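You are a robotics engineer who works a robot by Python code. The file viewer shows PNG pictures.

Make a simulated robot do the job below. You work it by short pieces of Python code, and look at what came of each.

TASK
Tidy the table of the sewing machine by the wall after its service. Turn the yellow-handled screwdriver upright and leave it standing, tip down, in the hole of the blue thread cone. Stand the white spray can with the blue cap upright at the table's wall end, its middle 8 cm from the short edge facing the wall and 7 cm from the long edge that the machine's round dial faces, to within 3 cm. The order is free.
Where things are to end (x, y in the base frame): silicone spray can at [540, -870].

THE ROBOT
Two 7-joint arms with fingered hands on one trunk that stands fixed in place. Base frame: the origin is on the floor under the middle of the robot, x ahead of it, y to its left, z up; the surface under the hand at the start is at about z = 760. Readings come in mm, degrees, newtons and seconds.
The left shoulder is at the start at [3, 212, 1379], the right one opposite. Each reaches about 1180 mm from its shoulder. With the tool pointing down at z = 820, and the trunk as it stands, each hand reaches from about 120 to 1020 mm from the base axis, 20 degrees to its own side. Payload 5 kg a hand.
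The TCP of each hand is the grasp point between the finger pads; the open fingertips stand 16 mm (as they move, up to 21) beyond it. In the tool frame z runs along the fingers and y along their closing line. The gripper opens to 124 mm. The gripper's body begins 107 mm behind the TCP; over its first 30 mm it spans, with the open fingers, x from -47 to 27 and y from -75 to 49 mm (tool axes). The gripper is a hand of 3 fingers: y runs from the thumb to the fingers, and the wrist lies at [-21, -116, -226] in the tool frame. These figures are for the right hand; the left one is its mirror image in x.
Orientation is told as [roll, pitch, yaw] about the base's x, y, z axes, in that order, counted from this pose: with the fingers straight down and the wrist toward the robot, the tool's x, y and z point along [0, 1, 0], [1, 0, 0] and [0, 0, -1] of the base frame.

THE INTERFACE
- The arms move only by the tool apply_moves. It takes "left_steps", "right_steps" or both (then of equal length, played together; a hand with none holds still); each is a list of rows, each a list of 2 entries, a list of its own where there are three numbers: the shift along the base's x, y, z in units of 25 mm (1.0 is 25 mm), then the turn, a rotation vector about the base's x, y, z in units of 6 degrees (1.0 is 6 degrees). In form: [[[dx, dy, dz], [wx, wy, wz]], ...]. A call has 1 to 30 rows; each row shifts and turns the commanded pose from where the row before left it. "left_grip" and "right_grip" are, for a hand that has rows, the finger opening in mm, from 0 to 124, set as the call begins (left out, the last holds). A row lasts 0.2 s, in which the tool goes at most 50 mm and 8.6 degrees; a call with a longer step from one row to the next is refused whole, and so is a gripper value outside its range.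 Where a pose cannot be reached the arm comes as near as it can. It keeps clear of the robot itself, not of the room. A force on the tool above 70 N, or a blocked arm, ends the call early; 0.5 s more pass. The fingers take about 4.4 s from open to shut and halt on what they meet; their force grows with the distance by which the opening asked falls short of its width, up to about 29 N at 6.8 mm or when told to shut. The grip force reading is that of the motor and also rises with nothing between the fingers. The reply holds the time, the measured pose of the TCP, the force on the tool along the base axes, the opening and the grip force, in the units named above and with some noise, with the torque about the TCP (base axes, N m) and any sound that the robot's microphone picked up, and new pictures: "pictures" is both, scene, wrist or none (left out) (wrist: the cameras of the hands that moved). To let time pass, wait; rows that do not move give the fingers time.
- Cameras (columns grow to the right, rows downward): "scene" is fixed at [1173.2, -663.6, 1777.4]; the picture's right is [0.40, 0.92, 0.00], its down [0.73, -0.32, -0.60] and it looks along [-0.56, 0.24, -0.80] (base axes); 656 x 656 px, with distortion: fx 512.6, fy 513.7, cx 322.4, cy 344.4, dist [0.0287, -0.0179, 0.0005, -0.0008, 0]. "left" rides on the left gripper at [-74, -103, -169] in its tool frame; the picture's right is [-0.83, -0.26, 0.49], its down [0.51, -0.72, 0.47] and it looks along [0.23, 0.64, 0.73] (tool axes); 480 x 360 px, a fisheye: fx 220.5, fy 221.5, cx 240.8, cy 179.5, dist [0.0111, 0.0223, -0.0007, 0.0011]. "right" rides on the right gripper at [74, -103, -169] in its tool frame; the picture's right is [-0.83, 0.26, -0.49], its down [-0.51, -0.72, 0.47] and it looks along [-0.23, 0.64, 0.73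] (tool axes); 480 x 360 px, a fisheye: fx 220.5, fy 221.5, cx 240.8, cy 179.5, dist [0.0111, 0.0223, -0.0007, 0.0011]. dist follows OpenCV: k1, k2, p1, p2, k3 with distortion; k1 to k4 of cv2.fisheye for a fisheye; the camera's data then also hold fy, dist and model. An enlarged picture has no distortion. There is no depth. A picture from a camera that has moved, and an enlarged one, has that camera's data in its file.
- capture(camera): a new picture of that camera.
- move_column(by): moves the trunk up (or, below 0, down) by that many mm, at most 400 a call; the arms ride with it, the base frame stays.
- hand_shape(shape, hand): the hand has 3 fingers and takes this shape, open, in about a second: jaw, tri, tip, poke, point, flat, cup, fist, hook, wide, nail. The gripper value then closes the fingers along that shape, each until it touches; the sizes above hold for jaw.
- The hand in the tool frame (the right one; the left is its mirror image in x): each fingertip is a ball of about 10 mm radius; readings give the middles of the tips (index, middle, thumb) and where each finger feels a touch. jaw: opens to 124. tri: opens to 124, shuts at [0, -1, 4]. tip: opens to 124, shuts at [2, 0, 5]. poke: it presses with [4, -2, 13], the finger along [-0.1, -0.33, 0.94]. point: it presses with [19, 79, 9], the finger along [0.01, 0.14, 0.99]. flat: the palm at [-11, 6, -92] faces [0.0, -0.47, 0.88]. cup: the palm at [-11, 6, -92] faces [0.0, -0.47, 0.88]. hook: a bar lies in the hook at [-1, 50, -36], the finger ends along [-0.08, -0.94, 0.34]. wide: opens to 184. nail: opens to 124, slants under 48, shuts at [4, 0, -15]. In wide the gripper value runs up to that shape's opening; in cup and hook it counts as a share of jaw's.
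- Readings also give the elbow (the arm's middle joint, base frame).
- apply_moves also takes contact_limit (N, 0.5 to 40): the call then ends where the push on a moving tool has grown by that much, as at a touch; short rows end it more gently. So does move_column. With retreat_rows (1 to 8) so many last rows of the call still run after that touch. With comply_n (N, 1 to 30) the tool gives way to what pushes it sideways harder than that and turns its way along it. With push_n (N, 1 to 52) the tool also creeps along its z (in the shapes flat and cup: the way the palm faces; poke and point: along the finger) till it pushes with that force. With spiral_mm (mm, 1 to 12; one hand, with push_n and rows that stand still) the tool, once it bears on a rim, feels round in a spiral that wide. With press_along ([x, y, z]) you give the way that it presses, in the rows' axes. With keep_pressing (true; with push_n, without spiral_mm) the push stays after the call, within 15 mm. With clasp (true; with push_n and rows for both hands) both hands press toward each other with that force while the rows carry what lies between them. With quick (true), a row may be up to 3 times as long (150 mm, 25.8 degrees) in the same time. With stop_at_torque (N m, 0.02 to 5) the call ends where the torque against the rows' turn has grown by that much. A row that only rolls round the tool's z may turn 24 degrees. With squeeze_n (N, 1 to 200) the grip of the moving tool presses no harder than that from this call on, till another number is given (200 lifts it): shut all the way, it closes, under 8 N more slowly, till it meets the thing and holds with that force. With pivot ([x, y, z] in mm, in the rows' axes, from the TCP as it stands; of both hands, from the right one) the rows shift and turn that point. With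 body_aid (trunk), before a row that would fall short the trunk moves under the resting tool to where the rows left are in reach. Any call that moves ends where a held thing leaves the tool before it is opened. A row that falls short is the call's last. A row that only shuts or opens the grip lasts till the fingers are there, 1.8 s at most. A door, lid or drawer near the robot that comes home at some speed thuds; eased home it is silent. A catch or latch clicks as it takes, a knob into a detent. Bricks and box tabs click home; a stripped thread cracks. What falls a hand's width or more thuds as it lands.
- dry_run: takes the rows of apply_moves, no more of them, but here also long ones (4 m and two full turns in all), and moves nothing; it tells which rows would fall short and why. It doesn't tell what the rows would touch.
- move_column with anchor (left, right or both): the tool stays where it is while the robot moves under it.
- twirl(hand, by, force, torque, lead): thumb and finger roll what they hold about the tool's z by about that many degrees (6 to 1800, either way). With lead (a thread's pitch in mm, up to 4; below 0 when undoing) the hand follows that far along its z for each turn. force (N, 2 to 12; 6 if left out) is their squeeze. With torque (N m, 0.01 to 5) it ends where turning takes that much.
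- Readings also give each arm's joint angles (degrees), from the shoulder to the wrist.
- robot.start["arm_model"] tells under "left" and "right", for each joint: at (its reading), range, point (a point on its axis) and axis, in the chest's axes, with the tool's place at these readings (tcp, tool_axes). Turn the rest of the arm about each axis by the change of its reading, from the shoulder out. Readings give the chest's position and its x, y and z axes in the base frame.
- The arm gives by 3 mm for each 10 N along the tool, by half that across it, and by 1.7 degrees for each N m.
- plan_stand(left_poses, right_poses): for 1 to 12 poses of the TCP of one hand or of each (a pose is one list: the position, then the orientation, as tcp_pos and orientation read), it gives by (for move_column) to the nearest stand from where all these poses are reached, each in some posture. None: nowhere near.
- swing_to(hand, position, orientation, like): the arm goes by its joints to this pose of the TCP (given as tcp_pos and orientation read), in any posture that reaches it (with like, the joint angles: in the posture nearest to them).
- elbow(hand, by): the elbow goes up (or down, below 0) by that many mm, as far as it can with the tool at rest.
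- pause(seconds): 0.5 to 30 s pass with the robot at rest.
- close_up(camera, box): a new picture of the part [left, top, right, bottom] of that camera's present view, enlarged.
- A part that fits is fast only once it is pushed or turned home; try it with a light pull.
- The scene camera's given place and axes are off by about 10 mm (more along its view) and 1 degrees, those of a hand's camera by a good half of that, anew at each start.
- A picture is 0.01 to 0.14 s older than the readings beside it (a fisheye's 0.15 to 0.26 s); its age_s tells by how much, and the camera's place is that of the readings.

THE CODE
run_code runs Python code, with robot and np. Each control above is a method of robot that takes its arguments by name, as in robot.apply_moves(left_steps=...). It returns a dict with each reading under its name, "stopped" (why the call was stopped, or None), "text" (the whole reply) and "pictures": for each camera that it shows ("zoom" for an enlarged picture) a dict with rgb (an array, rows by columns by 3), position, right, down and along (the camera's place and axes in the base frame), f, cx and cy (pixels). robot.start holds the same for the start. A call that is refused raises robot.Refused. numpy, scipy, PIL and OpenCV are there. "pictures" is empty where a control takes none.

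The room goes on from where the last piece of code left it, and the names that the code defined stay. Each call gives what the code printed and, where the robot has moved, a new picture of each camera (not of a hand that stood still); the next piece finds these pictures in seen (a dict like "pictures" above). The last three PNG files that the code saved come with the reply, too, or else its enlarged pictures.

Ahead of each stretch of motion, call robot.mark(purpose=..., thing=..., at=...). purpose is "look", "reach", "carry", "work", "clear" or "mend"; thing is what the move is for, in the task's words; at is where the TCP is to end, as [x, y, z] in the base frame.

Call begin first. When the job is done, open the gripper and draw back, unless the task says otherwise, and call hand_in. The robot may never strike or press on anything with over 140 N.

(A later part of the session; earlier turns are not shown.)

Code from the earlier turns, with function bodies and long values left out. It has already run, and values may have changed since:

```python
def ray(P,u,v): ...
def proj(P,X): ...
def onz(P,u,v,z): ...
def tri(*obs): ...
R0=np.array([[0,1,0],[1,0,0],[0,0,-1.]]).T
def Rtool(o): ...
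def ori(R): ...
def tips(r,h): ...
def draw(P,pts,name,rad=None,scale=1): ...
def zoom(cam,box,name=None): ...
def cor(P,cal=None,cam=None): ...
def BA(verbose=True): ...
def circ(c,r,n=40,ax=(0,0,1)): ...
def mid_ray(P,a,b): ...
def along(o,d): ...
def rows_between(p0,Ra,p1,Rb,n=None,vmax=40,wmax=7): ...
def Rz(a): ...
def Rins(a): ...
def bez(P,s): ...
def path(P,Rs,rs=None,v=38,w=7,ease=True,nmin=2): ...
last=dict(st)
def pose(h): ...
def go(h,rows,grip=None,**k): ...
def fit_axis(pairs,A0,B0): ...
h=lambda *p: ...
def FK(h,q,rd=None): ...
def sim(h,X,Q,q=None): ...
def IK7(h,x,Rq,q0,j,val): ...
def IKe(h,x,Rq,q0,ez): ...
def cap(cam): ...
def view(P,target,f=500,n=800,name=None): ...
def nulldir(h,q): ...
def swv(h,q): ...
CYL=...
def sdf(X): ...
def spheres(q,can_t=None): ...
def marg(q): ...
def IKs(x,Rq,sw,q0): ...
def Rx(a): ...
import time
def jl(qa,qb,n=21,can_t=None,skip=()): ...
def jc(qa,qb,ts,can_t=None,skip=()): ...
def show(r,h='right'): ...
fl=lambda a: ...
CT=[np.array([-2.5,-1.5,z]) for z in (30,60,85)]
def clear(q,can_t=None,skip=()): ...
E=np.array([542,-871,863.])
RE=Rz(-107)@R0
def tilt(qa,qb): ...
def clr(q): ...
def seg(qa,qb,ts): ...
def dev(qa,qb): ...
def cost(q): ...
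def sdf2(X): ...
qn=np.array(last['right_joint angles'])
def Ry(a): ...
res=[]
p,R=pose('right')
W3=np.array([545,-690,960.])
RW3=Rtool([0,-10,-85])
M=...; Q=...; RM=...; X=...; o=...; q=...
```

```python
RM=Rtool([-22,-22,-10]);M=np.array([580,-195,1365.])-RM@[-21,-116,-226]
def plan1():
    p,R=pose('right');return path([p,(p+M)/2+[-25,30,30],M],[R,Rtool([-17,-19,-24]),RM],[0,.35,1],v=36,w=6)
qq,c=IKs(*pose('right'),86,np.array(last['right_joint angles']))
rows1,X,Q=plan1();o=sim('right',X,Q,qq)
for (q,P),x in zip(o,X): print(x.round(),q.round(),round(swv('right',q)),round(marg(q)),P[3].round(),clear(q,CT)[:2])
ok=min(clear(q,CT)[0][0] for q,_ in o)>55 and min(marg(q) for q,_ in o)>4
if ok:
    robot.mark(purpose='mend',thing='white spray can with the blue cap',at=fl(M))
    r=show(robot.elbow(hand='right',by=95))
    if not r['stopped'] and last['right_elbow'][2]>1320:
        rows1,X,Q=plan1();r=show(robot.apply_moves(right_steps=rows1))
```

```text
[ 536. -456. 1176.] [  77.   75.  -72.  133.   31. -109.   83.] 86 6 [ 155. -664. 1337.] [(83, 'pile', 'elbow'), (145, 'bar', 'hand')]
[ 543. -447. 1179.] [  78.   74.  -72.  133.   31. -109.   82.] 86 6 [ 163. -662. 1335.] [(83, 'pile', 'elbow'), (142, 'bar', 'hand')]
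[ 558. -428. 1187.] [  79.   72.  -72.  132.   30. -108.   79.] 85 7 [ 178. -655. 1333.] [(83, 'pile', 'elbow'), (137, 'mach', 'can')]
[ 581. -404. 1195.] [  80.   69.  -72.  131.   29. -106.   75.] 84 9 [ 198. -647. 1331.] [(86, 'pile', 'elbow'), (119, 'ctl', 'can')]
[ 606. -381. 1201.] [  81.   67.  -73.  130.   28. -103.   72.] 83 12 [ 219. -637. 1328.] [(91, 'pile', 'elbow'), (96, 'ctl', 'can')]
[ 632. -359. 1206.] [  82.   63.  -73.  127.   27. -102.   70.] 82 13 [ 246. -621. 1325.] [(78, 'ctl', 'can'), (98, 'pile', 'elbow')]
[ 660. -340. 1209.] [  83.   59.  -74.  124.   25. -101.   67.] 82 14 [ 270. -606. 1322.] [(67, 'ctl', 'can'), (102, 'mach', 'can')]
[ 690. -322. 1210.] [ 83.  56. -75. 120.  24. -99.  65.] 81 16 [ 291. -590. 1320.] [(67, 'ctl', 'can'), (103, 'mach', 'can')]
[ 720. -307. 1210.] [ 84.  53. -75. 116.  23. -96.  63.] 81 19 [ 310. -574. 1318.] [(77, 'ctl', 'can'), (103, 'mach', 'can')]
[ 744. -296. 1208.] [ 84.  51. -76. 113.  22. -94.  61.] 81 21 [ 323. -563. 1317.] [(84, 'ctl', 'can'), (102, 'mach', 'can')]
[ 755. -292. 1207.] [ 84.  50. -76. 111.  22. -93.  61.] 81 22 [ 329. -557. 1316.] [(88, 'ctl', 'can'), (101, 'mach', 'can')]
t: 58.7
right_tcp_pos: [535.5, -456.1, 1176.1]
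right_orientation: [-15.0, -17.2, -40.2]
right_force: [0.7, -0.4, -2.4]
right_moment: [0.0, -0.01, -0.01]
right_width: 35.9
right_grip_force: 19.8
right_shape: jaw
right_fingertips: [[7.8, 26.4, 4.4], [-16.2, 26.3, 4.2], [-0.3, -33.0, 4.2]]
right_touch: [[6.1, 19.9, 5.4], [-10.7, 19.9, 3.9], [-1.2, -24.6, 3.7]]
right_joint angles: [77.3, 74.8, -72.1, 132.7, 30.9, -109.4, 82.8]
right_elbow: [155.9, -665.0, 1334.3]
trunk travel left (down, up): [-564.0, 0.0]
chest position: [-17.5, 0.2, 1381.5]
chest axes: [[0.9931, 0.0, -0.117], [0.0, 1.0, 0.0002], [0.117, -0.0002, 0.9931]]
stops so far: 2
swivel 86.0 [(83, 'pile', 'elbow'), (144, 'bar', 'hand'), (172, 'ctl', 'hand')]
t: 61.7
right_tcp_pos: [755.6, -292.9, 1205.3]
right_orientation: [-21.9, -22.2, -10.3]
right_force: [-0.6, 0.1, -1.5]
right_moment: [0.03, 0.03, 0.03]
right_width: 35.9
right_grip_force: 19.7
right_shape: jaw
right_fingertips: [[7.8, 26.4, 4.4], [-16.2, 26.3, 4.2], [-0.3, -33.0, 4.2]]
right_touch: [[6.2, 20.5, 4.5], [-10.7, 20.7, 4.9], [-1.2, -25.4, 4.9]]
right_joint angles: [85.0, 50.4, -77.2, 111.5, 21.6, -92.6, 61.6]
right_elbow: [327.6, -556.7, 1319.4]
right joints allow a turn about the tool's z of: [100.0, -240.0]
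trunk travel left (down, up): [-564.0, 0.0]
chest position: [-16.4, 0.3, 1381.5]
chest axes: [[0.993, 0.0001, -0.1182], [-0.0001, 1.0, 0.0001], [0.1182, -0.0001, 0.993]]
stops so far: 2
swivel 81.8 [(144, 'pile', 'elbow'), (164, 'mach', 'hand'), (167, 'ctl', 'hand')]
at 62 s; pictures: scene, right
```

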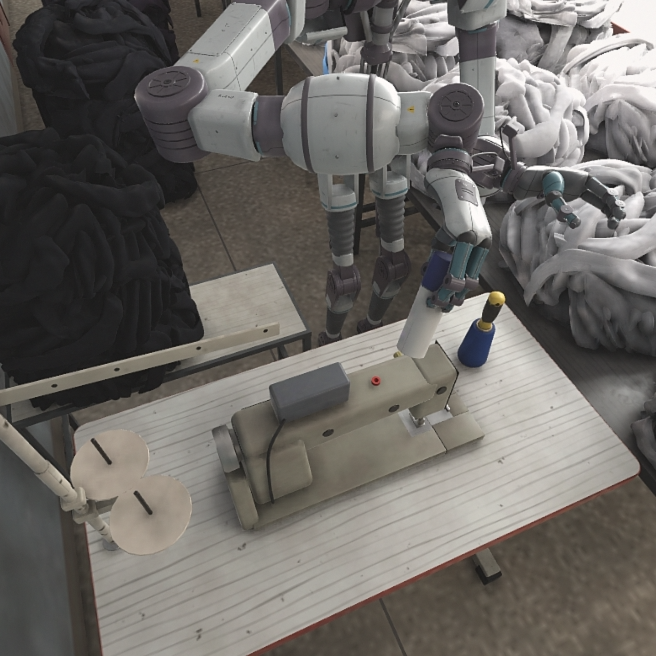

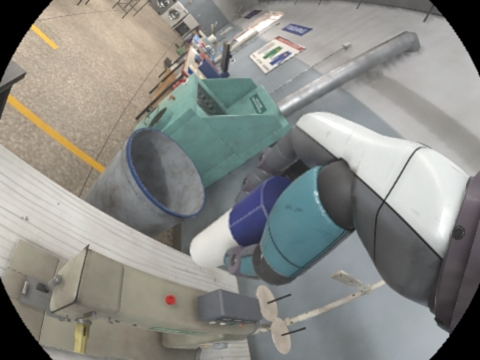

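```python
q=np.array(last['right_joint angles'])
for sw in (70,60,50,35,20,0):
    q,c=IKs(*pose('right'),sw,q);print(sw,q.round(),round(marg(q)),FK('right',q)[2][3].round(),clear(q,CT)[:2])
by=float(FK('right',q)[2][3][2]-last['right_elbow'][2])-8;print(by)
try: r=show(robot.elbow(hand='right',by=by))
except robot.Refused as e: print('refused',e)
```

```text
70 [ 72.  47. -60. 112.  15. -96.  52.] 19 [ 327. -540. 1247.] [(86, 'ctl', 'can'), (98, 'pile', 'elbow')]
60 [ 63.  42. -48. 112.   9. -98.  44.] 17 [ 325. -514. 1191.] [(85, 'pile', 'elbow'), (86, 'ctl', 'can')]
50 [ 56.  36. -37. 112.   2. -98.  35.] 17 [ 322. -478. 1139.] [(86, 'ctl', 'can'), (100, 'mach', 'can')]
35 [ 49.  26. -24. 112.  -7. -98.  22.] 17 [ 319. -409. 1076.] [(86, 'ctl', 'can'), (100, 'mach', 'can')]
20 [ 44.  15. -14. 112. -17. -95.   9.] 20 [ 315. -326. 1033.] [(86, 'ctl', 'can'), (100, 'mach', 'can')]
0 [ 42.  -1.  -1. 112. -28. -89.  -6.] 22 [ 311. -203. 1011.] [(86, 'ctl', 'can'), (99, 'larm', 'bulb')]
-316.2514614149077
t: 64.9
right_tcp_pos: [755.7, -293.6, 1204.9]
right_orientation: [-22.1, -22.1, -10.1]
right_force: [-0.7, 0.0, -1.1]
right_moment: [0.02, 0.0, 0.02]
right_width: 36.1
right_grip_force: 19.9
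right_shape: jaw
right_fingertips: [[7.8, 26.4, 4.4], [-15.2, 24.7, 4.3], [0.9, -33.0, 4.7]]
right_touch: [[5.6, 20.1, 4.7], [-11.4, 19.7, 4.1], [0.7, -25.7, 4.0]]
right_joint angles: [42.9, 7.1, -7.4, 111.4, -22.3, -92.1, 1.2]
right_elbow: [312.2, -267.5, 1017.5]
trunk travel left (down, up): [-564.0, 0.0]
chest position: [-16.8, -0.1, 1381.7]
chest axes: [[0.9932, 0.0001, -0.1168], [0.0, 1.0, 0.0005], [0.1168, -0.0005, 0.9932]]
stops so far: 2
swivel 10.1 [(130, 'larm', 'bulb'), (163, 'mach', 'hand'), (165, 'ctl', 'hand')]
at 65 s; pictures: scene
```

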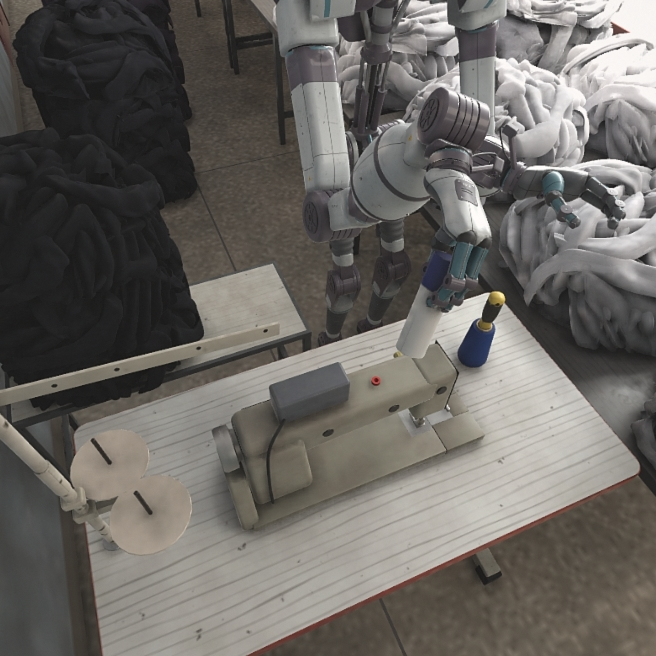

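```python
p,R=pose('right');RE=Rz(-108)@R0
def run2(c1,c2,om,W3,o3,verbose=False):
    q=np.array(last['right_joint angles']);out=[];RR=[]
    for P_,Rs in (([p,c1,c2,W3],[R,Rtool(om),Rtool(o3)]),([W3,[542,-835,940],E+[0,0,60],E+[0,0,14]],[Rtool(o3),RE,RE])):
        rows,X,Q=path(P_,Rs,v=38);o=sim('right',X,Q,q);RR.append(rows)
        for (q,P),x in zip(o,X):
            out.append((clear(q,CT,('table',))[0],marg(q)))
            if verbose: print(x.round(),q.round(),round(swv('right',q)),round(marg(q)),P[3].round(),clear(q,CT,('table',))[:3])
    return RR,min(o[0] for o in out[:len(RR[0])+1]),round(min(o[1] for o in out)),round(swv('right',q))
for c1 in ([570,-330,1210],[590,-340,1230]):
  for c2 in ([520,-480,1040],[530,-520,1100]):
    for om in ([-5,-24,-45],[0,-25,-50],[5,-22,-55]):
        print(c1,c2,om,run2(c1,c2,om,np.array([540,-720,975.]),[0,-8,-90])[1:])
```

```text
[570, -330, 1210] [520, -480, 1040] [-5, -24, -45] ((63, 'ctl', 'can'), 13, -8)
[570, -330, 1210] [520, -480, 1040] [0, -25, -50] ((63, 'ctl', 'can'), 12, -8)
[570, -330, 1210] [520, -480, 1040] [5, -22, -55] ((62, 'dial', 'can'), 12, -8)
[570, -330, 1210] [530, -520, 1100] [-5, -24, -45] ((62, 'ctl', 'can'), 13, -9)
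[570, -330, 1210] [530, -520, 1100] [0, -25, -50] ((62, 'ctl', 'can'), 13, -9)
[570, -330, 1210] [530, -520, 1100] [5, -22, -55] ((63, 'ctl', 'can'), 13, -9)
[590, -340, 1230] [520, -480, 1040] [-5, -24, -45] ((59, 'ctl', 'can'), 14, -8)
[590, -340, 1230] [520, -480, 1040] [0, -25, -50] ((59, 'ctl', 'can'), 13, -8)
[590, -340, 1230] [520, -480, 1040] [5, -22, -55] ((60, 'ctl', 'can'), 13, -8)
[590, -340, 1230] [530, -520, 1100] [-5, -24, -45] ((59, 'ctl', 'can'), 14, -9)
[590, -340, 1230] [530, -520, 1100] [0, -25, -50] ((59, 'ctl', 'can'), 13, -9)
[590, -340, 1230] [530, -520, 1100] [5, -22, -55] ((60, 'ctl', 'can'), 14, -9)
at 65 s; pictures: none, as the robot has not moved
```

```python
W3=np.array([542,-720,975.])
RR,cm,mm,sw=run2([595,-345,1225],[535,-520,1090],[-8,-20,-42],W3,[0,-8,-90],True);print(cm,mm,sw)
print(robot.dry_run(right_steps=RR[0]+RR[1])['text'])
robot.mark(purpose='carry',thing='white spray can with the blue cap',at=fl(E))
if cm>50: r=show(robot.apply_moves(right_steps=RR[0]))
```

```text
[ 756. -294. 1205.] [ 43.   7.  -7. 111. -22. -92.   1.] 10 23 [ 313. -266. 1017.] [(85, 'ctl', 'can'), (99, 'mach', 'can'), (130, 'larm', 'bulb')]
[ 743. -298. 1206.] [ 42.   7.  -7. 113. -23. -93.   2.] 10 22 [ 309. -266. 1013.] [(82, 'ctl', 'can'), (100, 'mach', 'can'), (130, 'larm', 'bulb')]
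[ 717. -309. 1207.] [ 41.   7.  -6. 117. -25. -96.   3.] 9 19 [ 299. -267. 1006.] [(73, 'ctl', 'can'), (100, 'mach', 'can'), (132, 'larm', 'bulb')]
[ 685. -328. 1203.] [ 39.   7.  -4. 120. -27. -99.   4.] 8 16 [ 284. -269.  995.] [(60, 'ctl', 'can'), (95, 'mach', 'can'), (138, 'larm', 'bulb')]
[ 656. -351. 1195.] [  36.    8.   -2.  124.  -28. -100.    6.] 7 15 [ 268. -273.  984.] [(56, 'ctl', 'can'), (87, 'mach', 'can'), (140, 'bar', 'hand')]
[ 632. -377. 1183.] [  34.    8.    1.  126.  -29. -101.    7.] 6 14 [ 250. -278.  973.] [(63, 'ctl', 'can'), (82, 'mach', 'can'), (122, 'bar', 'hand')]
[ 611. -405. 1168.] [  31.    8.    5.  127.  -29. -101.    9.] 6 14 [ 231. -283.  963.] [(80, 'ctl', 'can'), (80, 'mach', 'can'), (112, 'bar', 'hand')]
[ 594. -434. 1151.] [  29.    9.    8.  128.  -28. -100.   11.] 5 15 [ 213. -288.  954.] [(81, 'mach', 'can'), (97, 'ctl', 'can'), (110, 'bar', 'hand')]
[ 580. -464. 1133.] [ 27.   9.  12. 128. -29. -99.  13.] 4 16 [ 198. -290.  948.] [(85, 'mach', 'can'), (97, 'dial', 'can'), (110, 'bar', 'hand')]
[ 569. -494. 1114.] [ 26.   8.  15. 126. -30. -98.  16.] 3 17 [ 189. -291.  944.] [(85, 'dial', 'can'), (91, 'mach', 'can'), (119, 'ctl', 'hand')]
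[ 560. -525. 1094.] [ 25.   8.  18. 124. -32. -97.  20.] 2 18 [ 184. -292.  942.] [(76, 'dial', 'can'), (100, 'mach', 'can'), (125, 'ctl', 'hand')]
[ 553. -557. 1075.] [ 25.   8.  21. 121. -33. -97.  23.] 1 18 [ 182. -294.  942.] [(70, 'dial', 'can'), (108, 'mach', 'can'), (131, 'ctl', 'hand')]
[ 548. -588. 1055.] [ 25.   9.  24. 117. -34. -96.  26.] 0 19 [ 183. -298.  943.] [(66, 'dial', 'can'), (115, 'mach', 'can'), (148, 'ctl', 'hand')]
[ 544. -620. 1035.] [ 26.   9.  27. 113. -35. -94.  29.] -1 21 [ 187. -303.  946.] [(68, 'dial', 'can'), (117, 'mach', 'hand'), (155, 'ctl', 'hand')]
[ 542. -652. 1015.] [ 27.  10.  29. 109. -36. -93.  33.] -2 22 [ 194. -311.  950.] [(80, 'dial', 'can'), (118, 'mach', 'hand'), (136, 'bar', 'hand')]
[ 541. -684.  996.] [ 28.  11.  32. 104. -37. -92.  36.] -3 23 [ 204. -320.  957.] [(95, 'dial', 'can'), (114, 'disc', 'hand'), (119, 'ctl', 'hand')]
[ 542. -709.  982.] [ 30.  12.  34. 100. -38. -92.  39.] -4 23 [ 212. -329.  964.] [(95, 'dial', 'hand'), (99, 'disc', 'hand'), (105, 'ctl', 'hand')]
[ 542. -720.  975.] [ 30.  12.  34.  97. -38. -91.  40.] -4 24 [ 217. -334.  967.] [(93, 'disc', 'hand'), (97, 'dial', 'hand'), (100, 'ctl', 'hand')]
[ 542. -720.  975.] [ 30.  12.  34.  97. -38. -91.  40.] -4 24 [ 217. -334.  967.] [(93, 'disc', 'hand'), (97, 'dial', 'hand'), (100, 'ctl', 'hand')]
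[ 542. -733.  971.] [ 31.  13.  35.  95. -38. -91.  41.] -4 24 [ 221. -340.  972.] [(88, 'disc', 'hand'), (99, 'ctl', 'hand'), (102, 'dial', 'hand')]
[ 542. -760.  963.] [ 33.  15.  37.  91. -38. -90.  43.] -5 25 [ 232. -355.  983.] [(82, 'disc', 'hand'), (106, 'ctl', 'hand'), (111, 'dial', 'hand')]
[ 542. -795.  950.] [ 36.  17.  39.  84. -39. -90.  47.] -7 25 [ 248. -376. 1001.] [(83, 'disc', 'can'), (103, 'mach', 'hand'), (117, 'bar', 'hand')]
[ 542. -829.  936.] [ 40.  20.  41.  75. -40. -90.  52.] -8 25 [ 266. -399. 1024.] [(80, 'disc', 'can'), (98, 'mach', 'hand'), (104, 'pin', 'hand')]
[ 542. -857.  915.] [ 41.  23.  42.  68. -40. -87.  55.] -9 28 [ 271. -418. 1039.] [(65, 'disc', 'hand'), (68, 'pin', 'hand'), (99, 'mach', 'hand')]
[ 542. -870.  890.] [ 41.  24.  43.  64. -40. -84.  56.] -9 31 [ 269. -425. 1042.] [(48, 'pin', 'hand'), (58, 'disc', 'hand'), (91, 'mach', 'hand')]
[ 542. -871.  877.] [ 41.  24.  43.  63. -40. -83.  57.] -9 32 [ 267. -426. 1040.] [(44, 'pin', 'hand'), (58, 'disc', 'hand'), (85, 'mach', 'hand')]
(56, 'ctl', 'can') 14 -9
every row is in reach
right fingertips at the last pose, as now bent (base frame): [[542.0, -898.0, 873.0], [521.0, -889.0, 874.0], [554.0, -839.0, 874.0]]
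Traceback (most recent call last):
  File "code66", line 6, in <module>
    if cm>50: r=show(robot.apply_moves(right_steps=RR[0]))
       ^^^^^
TypeError: '>' not supported between instances of 'tuple' and 'int'
at 65 s; pictures: scene
```

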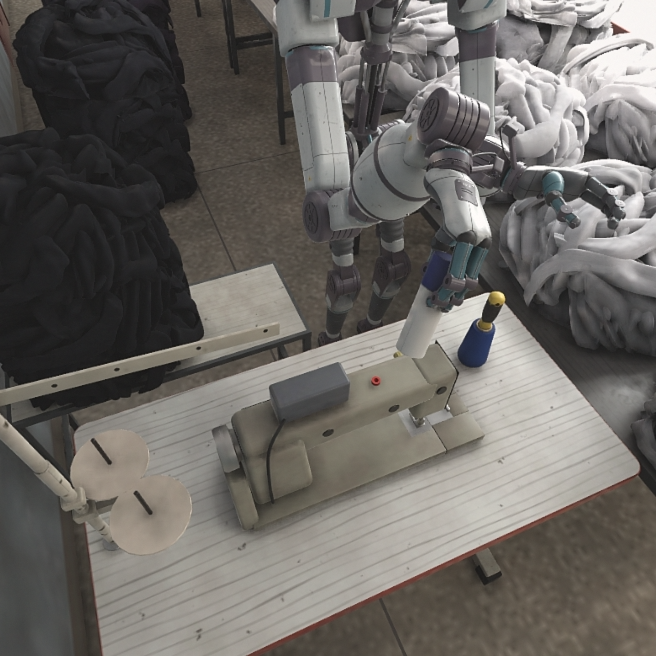

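```python
r=show(robot.apply_moves(right_steps=RR[0]))
R16=zoom('right',[110,110,350,350]);draw(cor(R16),circ([540,-870,760],24)+[[470,-950,760],[470,-850,760],[570,-950,760]],'a.png',rad=1,scale=2)
Z18=zoom('scene',[50,290,260,500],'b.png')
R17=zoom('right',[130,130,310,310]);draw(cor(R17),[],'c.png',rad=.7,scale=2)
```

```text
t: 69.5
right_tcp_pos: [543.9, -716.8, 975.8]
right_orientation: [0.1, -7.9, -89.6]
right_force: [-0.3, 1.0, -1.3]
right_moment: [0.0, 0.0, 0.03]
right_width: 36.2
right_grip_force: 19.7
right_shape: jaw
right_fingertips: [[7.9, 25.6, 4.8], [-15.2, 24.7, 4.3], [-0.1, -33.4, 3.1]]
right_touch: [[4.2, 20.3, 5.3], [-11.1, 19.4, 4.4], [-1.0, -25.5, 3.1]]
right_joint angles: [28.4, 15.7, 31.0, 97.6, -34.3, -94.1, 43.7]
right_elbow: [197.8, -358.8, 967.2]
right joints allow a turn about the tool's z of: [150.0, -260.0]
trunk travel left (down, up): [-564.0, 0.0]
chest position: [-16.5, 0.4, 1381.4]
chest axes: [[0.993, 0.0, -0.1183], [0.0, 1.0, 0.0001], [0.1183, -0.0001, 0.993]]
stops so far: 2
swivel 1.6 [(93, 'disc', 'hand'), (95, 'dial', 'hand'), (99, 'ctl', 'hand')]
at 70 s; pictures: scene, right, a.png, b.png, c.png
```

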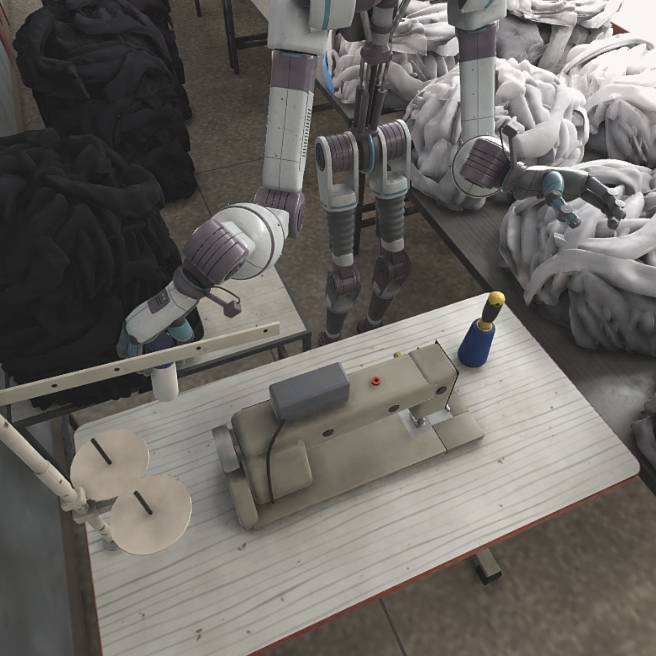

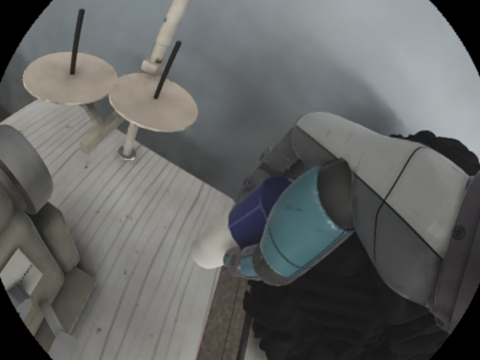

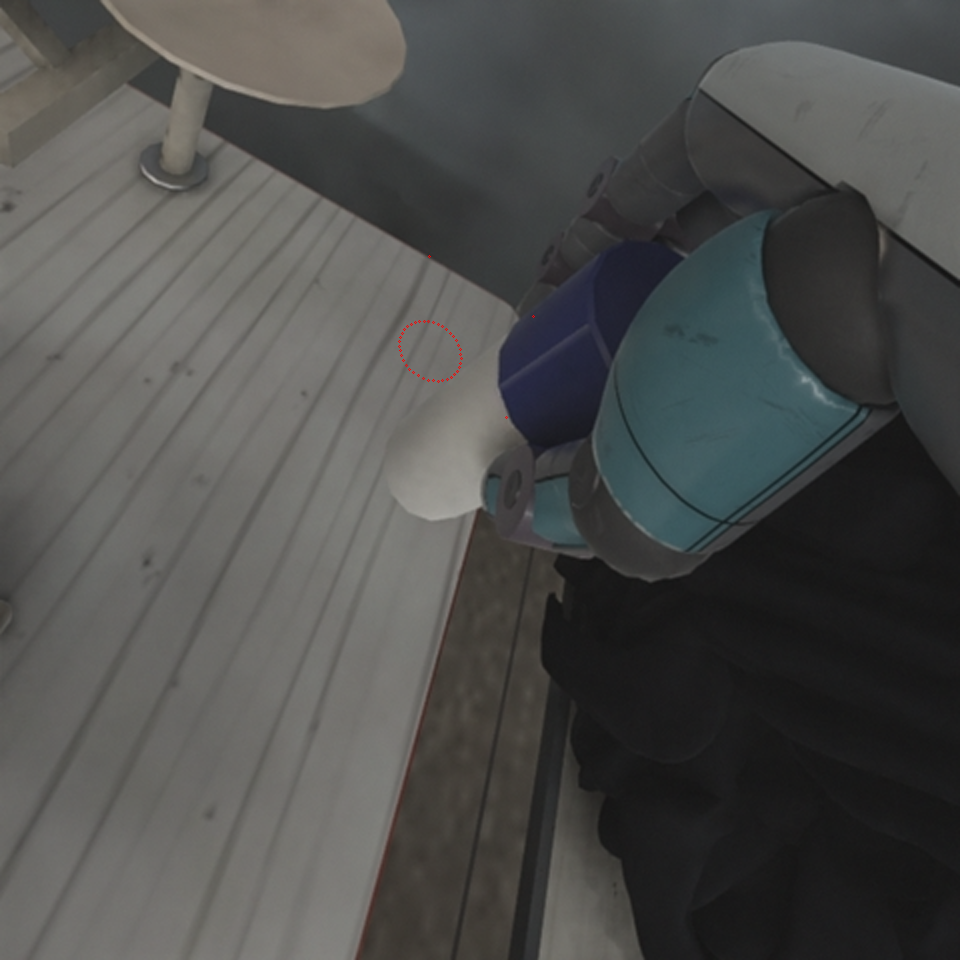

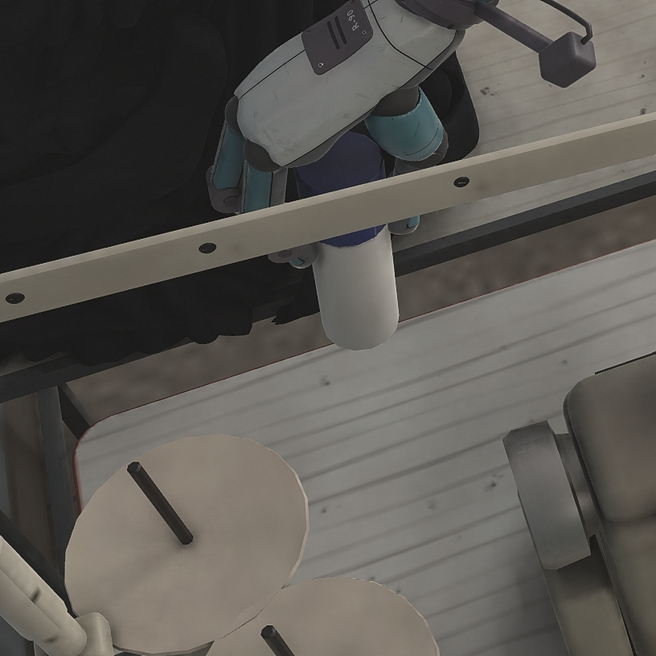

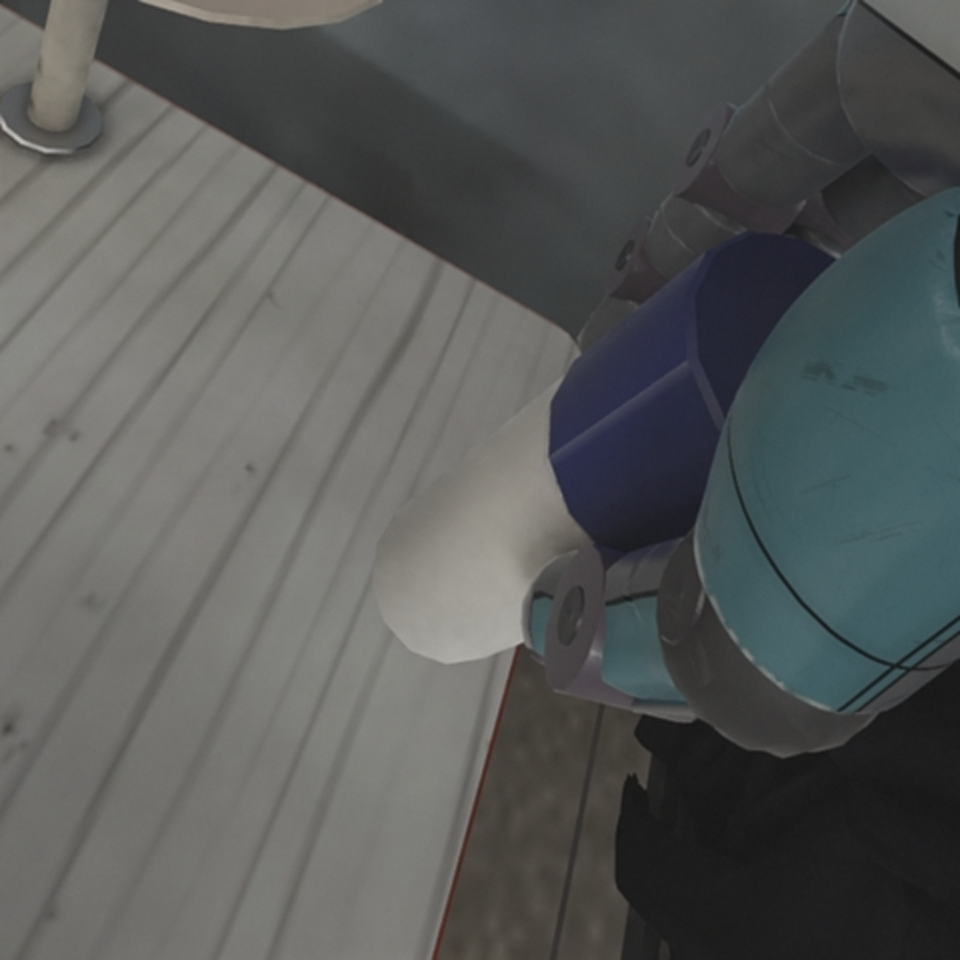

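```python
p,R=pose('right');RE=Rz(-110)@R0
E=np.array([540,-870,863.3])-RE@[-2.5,-1.5,0]
rows,X,Q=path([p,[542,-835,940],E+[0,0,55],E+[0,0,9]],[R,RE,RE],[0,.6,1],v=24)
o=sim('right',X,Q)
for (q,P),x in zip(o,X): print(x.round(),round(swv('right',q)),round(marg(q)),[a for a in clear(q,CT) if a[1] in('pile','pin','disc')])
r=show(robot.apply_moves(right_steps=rows))
R17=zoom('right',[130,130,310,310]);draw(cor(R17),circ([540,-870,760],24),'c.png',rad=.7,scale=2)
Z18=zoom('scene',[20,300,220,500],'b.png')
```

```text
[ 544. -717.  976.] 2 21 [(92, 'disc', 'hand'), (129, 'pile', 'bulb'), (138, 'pin', 'hand')]
[ 544. -724.  974.] 1 21 [(89, 'disc', 'hand'), (126, 'pile', 'bulb'), (136, 'pin', 'hand')]
[ 544. -740.  969.] 1 22 [(85, 'disc', 'hand'), (120, 'pile', 'bulb'), (133, 'pin', 'hand')]
[ 543. -760.  962.] 1 22 [(81, 'disc', 'hand'), (113, 'pile', 'bulb'), (133, 'pin', 'hand')]
[ 543. -781.  955.] 0 23 [(81, 'disc', 'hand'), (107, 'pile', 'bulb'), (132, 'pin', 'hand')]
[ 543. -801.  947.] -1 24 [(81, 'disc', 'can'), (103, 'pile', 'bulb'), (130, 'pin', 'hand')]
[ 542. -821.  938.] -2 24 [(80, 'disc', 'can'), (99, 'pile', 'bulb'), (120, 'pin', 'hand')]
[ 542. -840.  927.] -3 24 [(75, 'disc', 'hand'), (90, 'pin', 'hand'), (96, 'pile', 'bulb')]
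[ 542. -856.  914.] -4 25 [(63, 'disc', 'hand'), (63, 'pin', 'hand'), (92, 'pile', 'bulb')]
[ 542. -868.  896.] -4 28 [(47, 'pin', 'hand'), (57, 'disc', 'hand'), (86, 'pile', 'bulb')]
[ 542. -872.  880.] -4 30 [(39, 'pin', 'hand'), (56, 'disc', 'hand'), (84, 'pile', 'bulb')]
[ 542. -872.  872.] -4 31 [(38, 'pin', 'hand'), (56, 'disc', 'hand'), (83, 'pile', 'bulb')]
t: 72.1
right_tcp_pos: [541.7, -875.3, 871.6]
right_orientation: [0.0, -0.1, -110.4]
right_force: [-0.7, 0.6, -1.0]
right_moment: [0.01, -0.01, -0.02]
right_width: 36.3
right_grip_force: 20.2
right_shape: jaw
right_fingertips: [[7.6, 27.1, 5.0], [-15.2, 24.7, 4.3], [-0.1, -33.4, 3.1]]
right_touch: [[5.3, 19.7, 4.7], [-11.4, 19.6, 3.6], [-0.9, -25.3, 3.2]]
right_joint angles: [40.3, 25.6, 39.8, 60.8, -37.4, -84.3, 61.5]
right_elbow: [259.9, -439.3, 1042.4]
right joints allow a turn about the tool's z of: [40.0, -140.0]
trunk travel left (down, up): [-564.0, 0.0]
chest position: [-16.4, 0.2, 1381.4]
chest axes: [[0.993, 0.0, -0.1183], [0.0001, 1.0, 0.0002], [0.1183, -0.0002, 0.993]]
stops so far: 2
swivel -4.6 [(36, 'pin', 'hand'), (57, 'disc', 'hand'), (84, 'pile', 'bulb')]
at 72 s; pictures: scene, right, c.png, b.png
```

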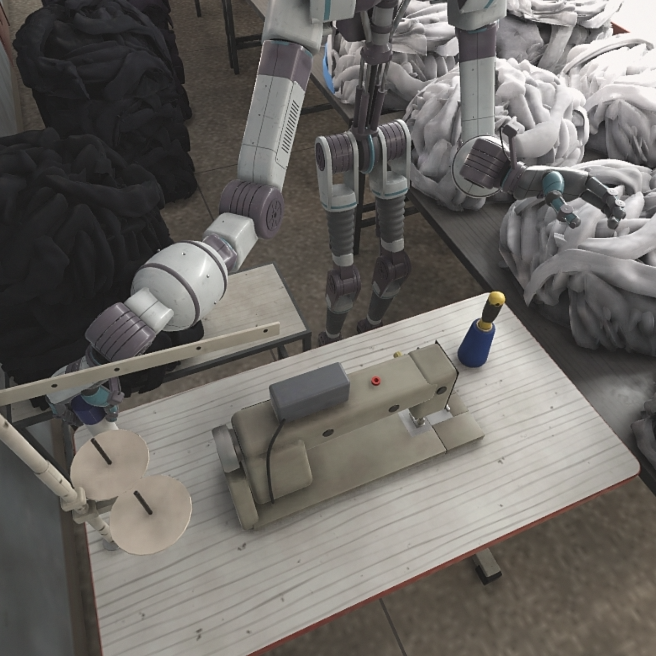

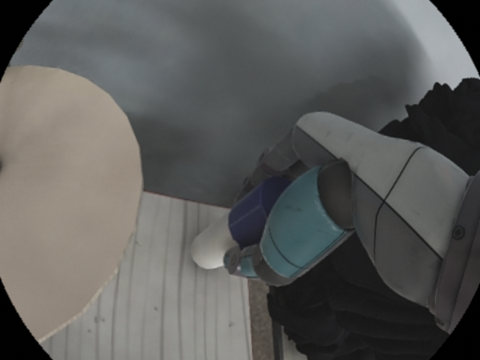

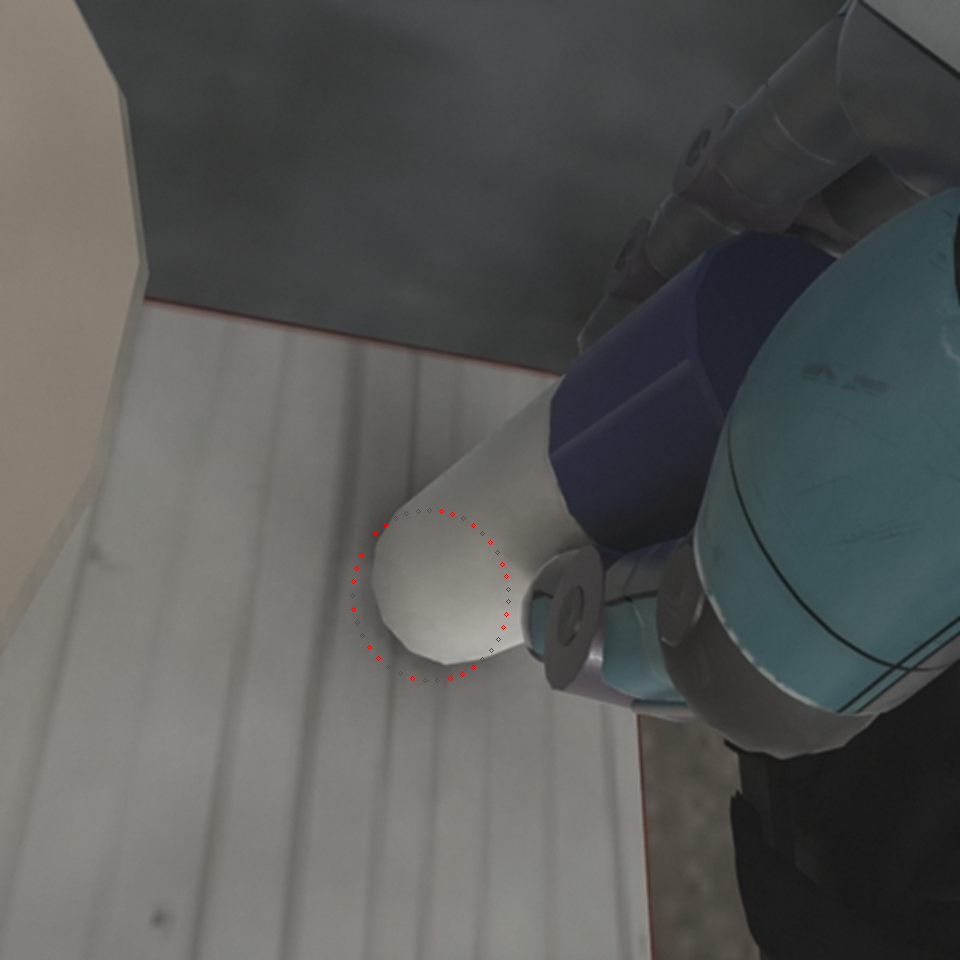

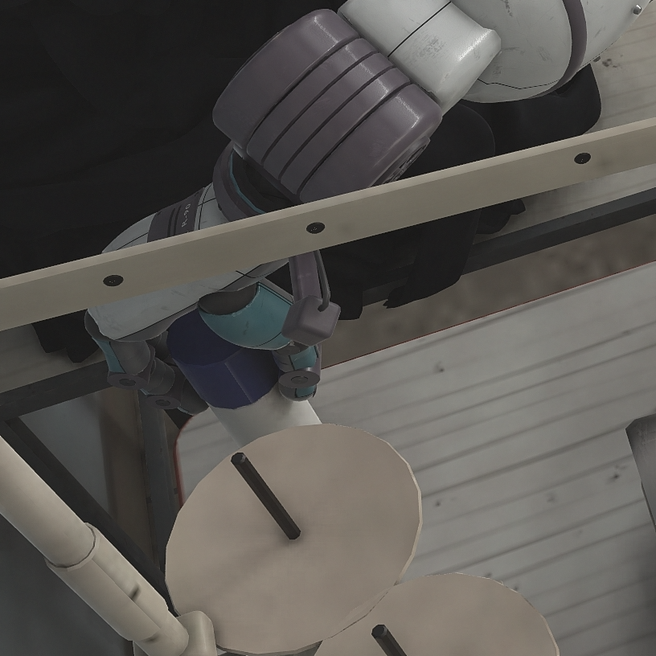

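```python
rows=[[[0,1.2/25,-2.5/25],[0,0,0]]]*2+[[[0,0,-1.5/25],[0,0,0]]]*5
r=go('right',rows,contact_limit=3)
```

```text
t: 74.2
right_tcp_pos: [540.1, -873.0, 863.1]
right_orientation: [0.0, -0.1, -110.3]
right_force: [-0.5, -0.2, 0.9]
right_moment: [0.02, -0.01, -0.03]
right_width: 37.1
right_grip_force: 19.7
right_shape: jaw
right_fingertips: [[7.6, 27.1, 5.0], [-15.2, 24.7, 4.3], [-0.1, -33.4, 3.1]]
right_touch: [[5.1, 20.4, 5.4], [-10.7, 20.0, 4.4], [-0.8, -24.2, 3.4]]
right_joint angles: [40.0, 25.3, 39.9, 60.2, -37.4, -83.5, 62.2]
right_elbow: [259.1, -438.3, 1038.7]
right joints allow a turn about the tool's z of: [40.0, -140.0]
trunk travel left (down, up): [-563.0, 0.0]
chest position: [-16.6, 0.6, 1381.4]
chest axes: [[0.993, 0.0, -0.1182], [0.0, 1.0, -0.0001], [0.1182, 0.0001, 0.993]]
stops so far: 2
stopped in row 7 (right hand): the force on the tool changed by as much as was asked; the commanded pose now lies on the row's line, as far along as the tool got
at 74 s; pictures: scene, right
```

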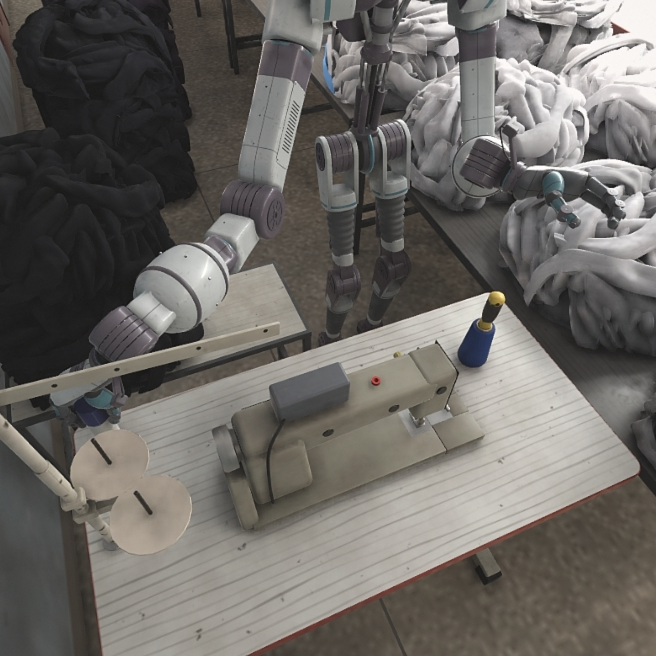

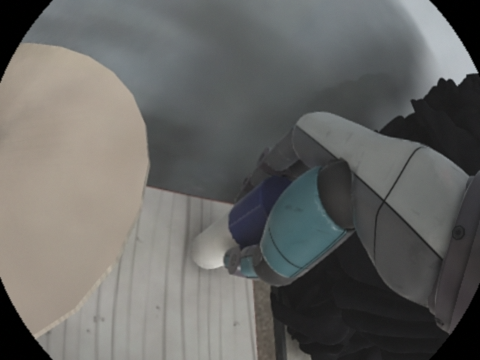

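```python
robot.mark(purpose='clear',thing='white spray can with the blue cap',at=[535,-745,1005])
r=go('right',[[[0,0,0],[0,0,0]]],grip=84)
p,R=pose('right');CYL['canE']=(539,-871,25,760,920)
rows,X,Q=path([p,p+[0,0,105],p+[0,0,150],[535,-745,1005]],[R,R,Rtool([0,-12,-92])],[0,.35,1],v=26)
o=sim('right',X,Q)
for (q,P),x in zip(o,X): print(x.round(),round(swv('right',q)),round(marg(q)),clear(q)[:4])
R17=zoom('right',[130,130,310,310]);draw(cor(R17),circ([540,-870,760],24)+circ([540,-870,919],23),'c.png',rad=.7,scale=2)
```

```text
t: 75.9
right_tcp_pos: [540.3, -873.1, 863.0]
right_orientation: [0.0, -0.1, -110.3]
right_force: [0.2, -0.1, -0.3]
right_mean force: [-0.1, -0.28, 0.32]
right_moment: [0.0, 0.02, -0.01]
right_width: 82.7
right_grip_force: 0.0
right_shape: jaw
right_fingertips: [[7.9, 50.8, 4.6], [-15.3, 51.3, 4.7], [-0.7, -52.6, 2.5]]
right_joint angles: [40.0, 25.3, 39.8, 60.2, -37.4, -83.5, 62.2]
right_elbow: [259.1, -438.3, 1038.7]
right joints allow a turn about the tool's z of: [40.0, -140.0]
trunk travel left (down, up): [-563.0, 0.0]
chest position: [-16.5, 0.5, 1381.4]
chest axes: [[0.993, 0.0, -0.1183], [0.0, 1.0, 0.0], [0.1183, 0.0, 0.993]]
stops so far: 2
[ 540. -873.  863.] -5 32 [(7, 'canE', 'hand'), (38, 'pin', 'hand'), (56, 'disc', 'hand'), (83, 'pile', 'bulb')]
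[ 540. -873.  872.] -5 31 [(12, 'canE', 'hand'), (38, 'pin', 'hand'), (57, 'disc', 'hand'), (84, 'pile', 'bulb')]
[ 540. -873.  891.] -5 29 [(12, 'canE', 'hand'), (43, 'pin', 'hand'), (57, 'disc', 'hand'), (85, 'pile', 'bulb')]
[ 540. -872.  917.] -5 27 [(12, 'canE', 'hand'), (56, 'pin', 'hand'), (63, 'disc', 'hand'), (86, 'pile', 'bulb')]
[ 540. -869.  943.] -5 24 [(20, 'canE', 'hand'), (67, 'disc', 'hand'), (76, 'pin', 'hand'), (89, 'pile', 'bulb')]
[ 540. -862.  967.] -4 23 [(37, 'canE', 'hand'), (75, 'disc', 'hand'), (92, 'pile', 'bulb'), (94, 'bar', 'hand')]
[ 539. -847.  988.] -2 23 [(56, 'canE', 'hand'), (84, 'disc', 'hand'), (90, 'bar', 'hand'), (94, 'pile', 'bulb')]
[ 538. -824.  999.] 0 22 [(69, 'canE', 'hand'), (93, 'bar', 'hand'), (98, 'disc', 'hand'), (99, 'pile', 'bulb')]
[ 537. -799. 1005.] 1 22 [(77, 'canE', 'hand'), (98, 'disc', 'hand'), (99, 'bar', 'hand'), (104, 'pile', 'bulb')]
[ 536. -773. 1006.] 2 22 [(83, 'canE', 'hand'), (99, 'disc', 'hand'), (105, 'bar', 'hand'), (110, 'pile', 'bulb')]
[ 535. -754. 1005.] 2 22 [(90, 'canE', 'hand'), (101, 'disc', 'hand'), (110, 'bar', 'hand'), (116, 'pile', 'bulb')]
[ 535. -745. 1005.] 2 22 [(94, 'canE', 'hand'), (103, 'disc', 'hand'), (113, 'bar', 'hand'), (115, 'ctl', 'hand')]
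at 76 s; pictures: scene, right, c.png
```

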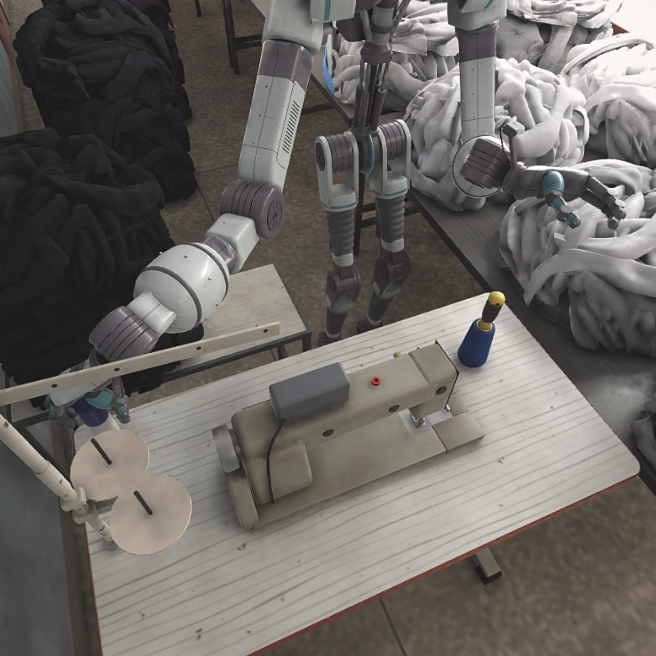

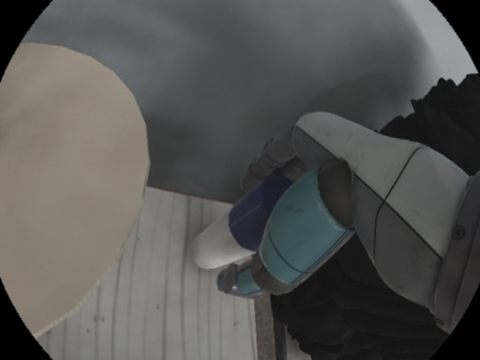

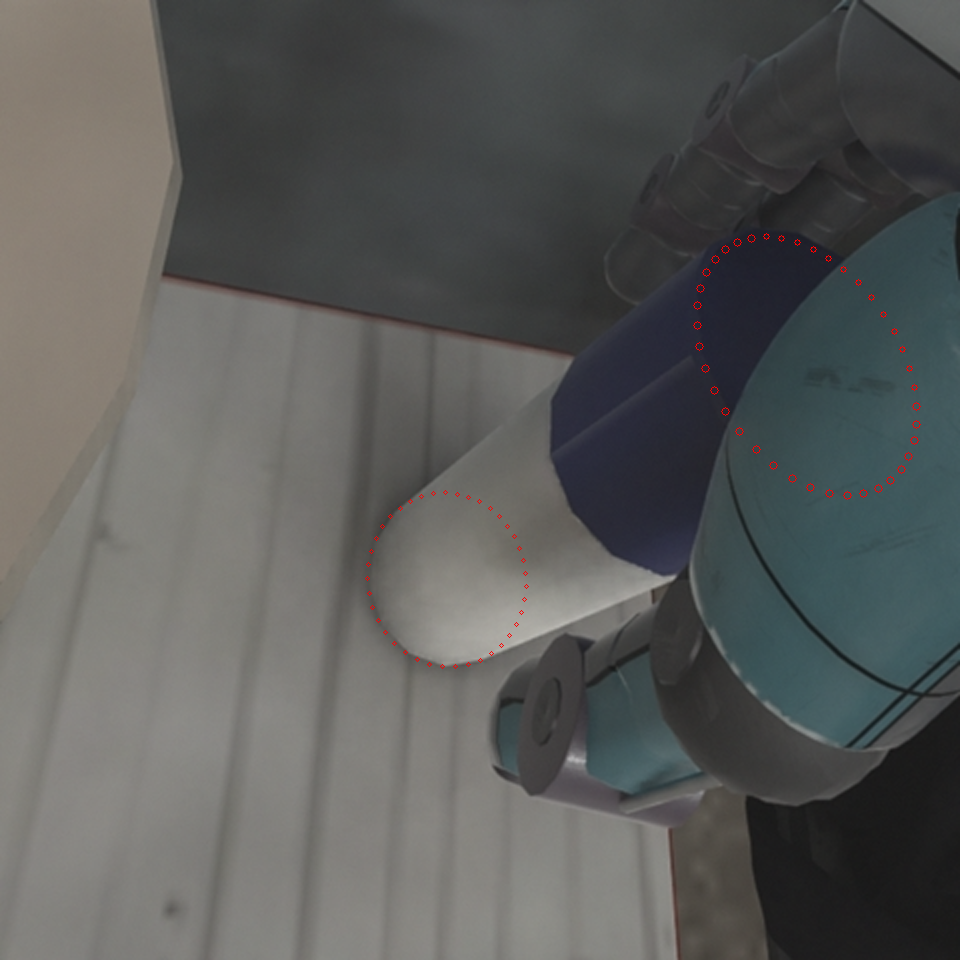

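```python
rows,X,Q=path([p,p+[0,0,110],p+[0,0,155],[535,-700,1015]],[R,R,Rtool([0,-14,-88])],[0,.35,1],v=28)
o=sim('right',X,Q);print([(round(marg(q)),clear(q)[0]) for q,_ in o])
robot.mark(purpose='clear',thing='white spray can with the blue cap',at=[535,-700,1015])
r=show(robot.apply_moves(right_steps=rows))
R18=zoom('right',[150,150,290,290]);draw(cor(R18),circ([540,-870,760],24)+circ([540,-870,919],23),'a.png',rad=.7,scale=2)
Z19=zoom('scene',[40,360,170,490]);draw(cor(Z19),circ([540,-870,919],23),'b.png',rad=.5)
Z20=zoom('scene',[440,275,535,370],'c.png')
print('wall edge',onz(cor(R17),*h(200,281),760),onz(cor(R17),*h(560,355),760),'front edge',onz(cor(R17),*h(671,835),760),onz(cor(R17),*h(680,950),760))
```

```text
[(32, (7, 'canE', 'hand')), (31, (12, 'canE', 'hand')), (29, (12, 'canE', 'hand')), (26, (13, 'canE', 'hand')), (24, (22, 'canE', 'hand')), (23, (42, 'canE', 'hand')), (22, (62, 'canE', 'hand')), (22, (75, 'canE', 'hand')), (22, (85, 'canE', 'hand')), (21, (96, 'canE', 'hand')), (21, (110, 'disc', 'hand')), (21, (113, 'dial', 'hand')), (21, (110, 'dial', 'hand'))]
t: 78.8
right_tcp_pos: [535.7, -695.6, 1016.4]
right_orientation: [0.0, -13.9, -88.1]
right_force: [-0.5, 0.4, -0.1]
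right_moment: [0.01, -0.02, -0.01]
right_width: 82.8
right_grip_force: 0.0
right_shape: jaw
right_fingertips: [[7.9, 50.8, 4.6], [-15.3, 51.3, 4.7], [-0.1, -53.0, 4.4]]
right_joint angles: [26.9, 14.6, 28.3, 104.2, -38.4, -94.6, 42.0]
right_elbow: [190.5, -350.7, 958.3]
right joints allow a turn about the tool's z of: [160.0, -270.0]
trunk travel left (down, up): [-563.0, 0.0]
chest position: [-16.4, 0.4, 1381.4]
chest axes: [[0.9929, 0.0001, -0.1187], [0.0, 1.0, 0.0001], [0.1187, -0.0001, 0.9929]]
stops so far: 2
swivel 2.7 [(109, 'dial', 'hand'), (118, 'bar', 'hand'), (122, 'ctl', 'hand')]
wall edge [ 619.90615818 -947.5183529   760.        ] [ 502.23213946 -946.16631638  760.        ] front edge [ 471.1669357  -803.78127685  760.        ] [ 470.9663685  -777.46893188  760.        ]
at 79 s; pictures: scene, right, a.png, b.png, c.png
```

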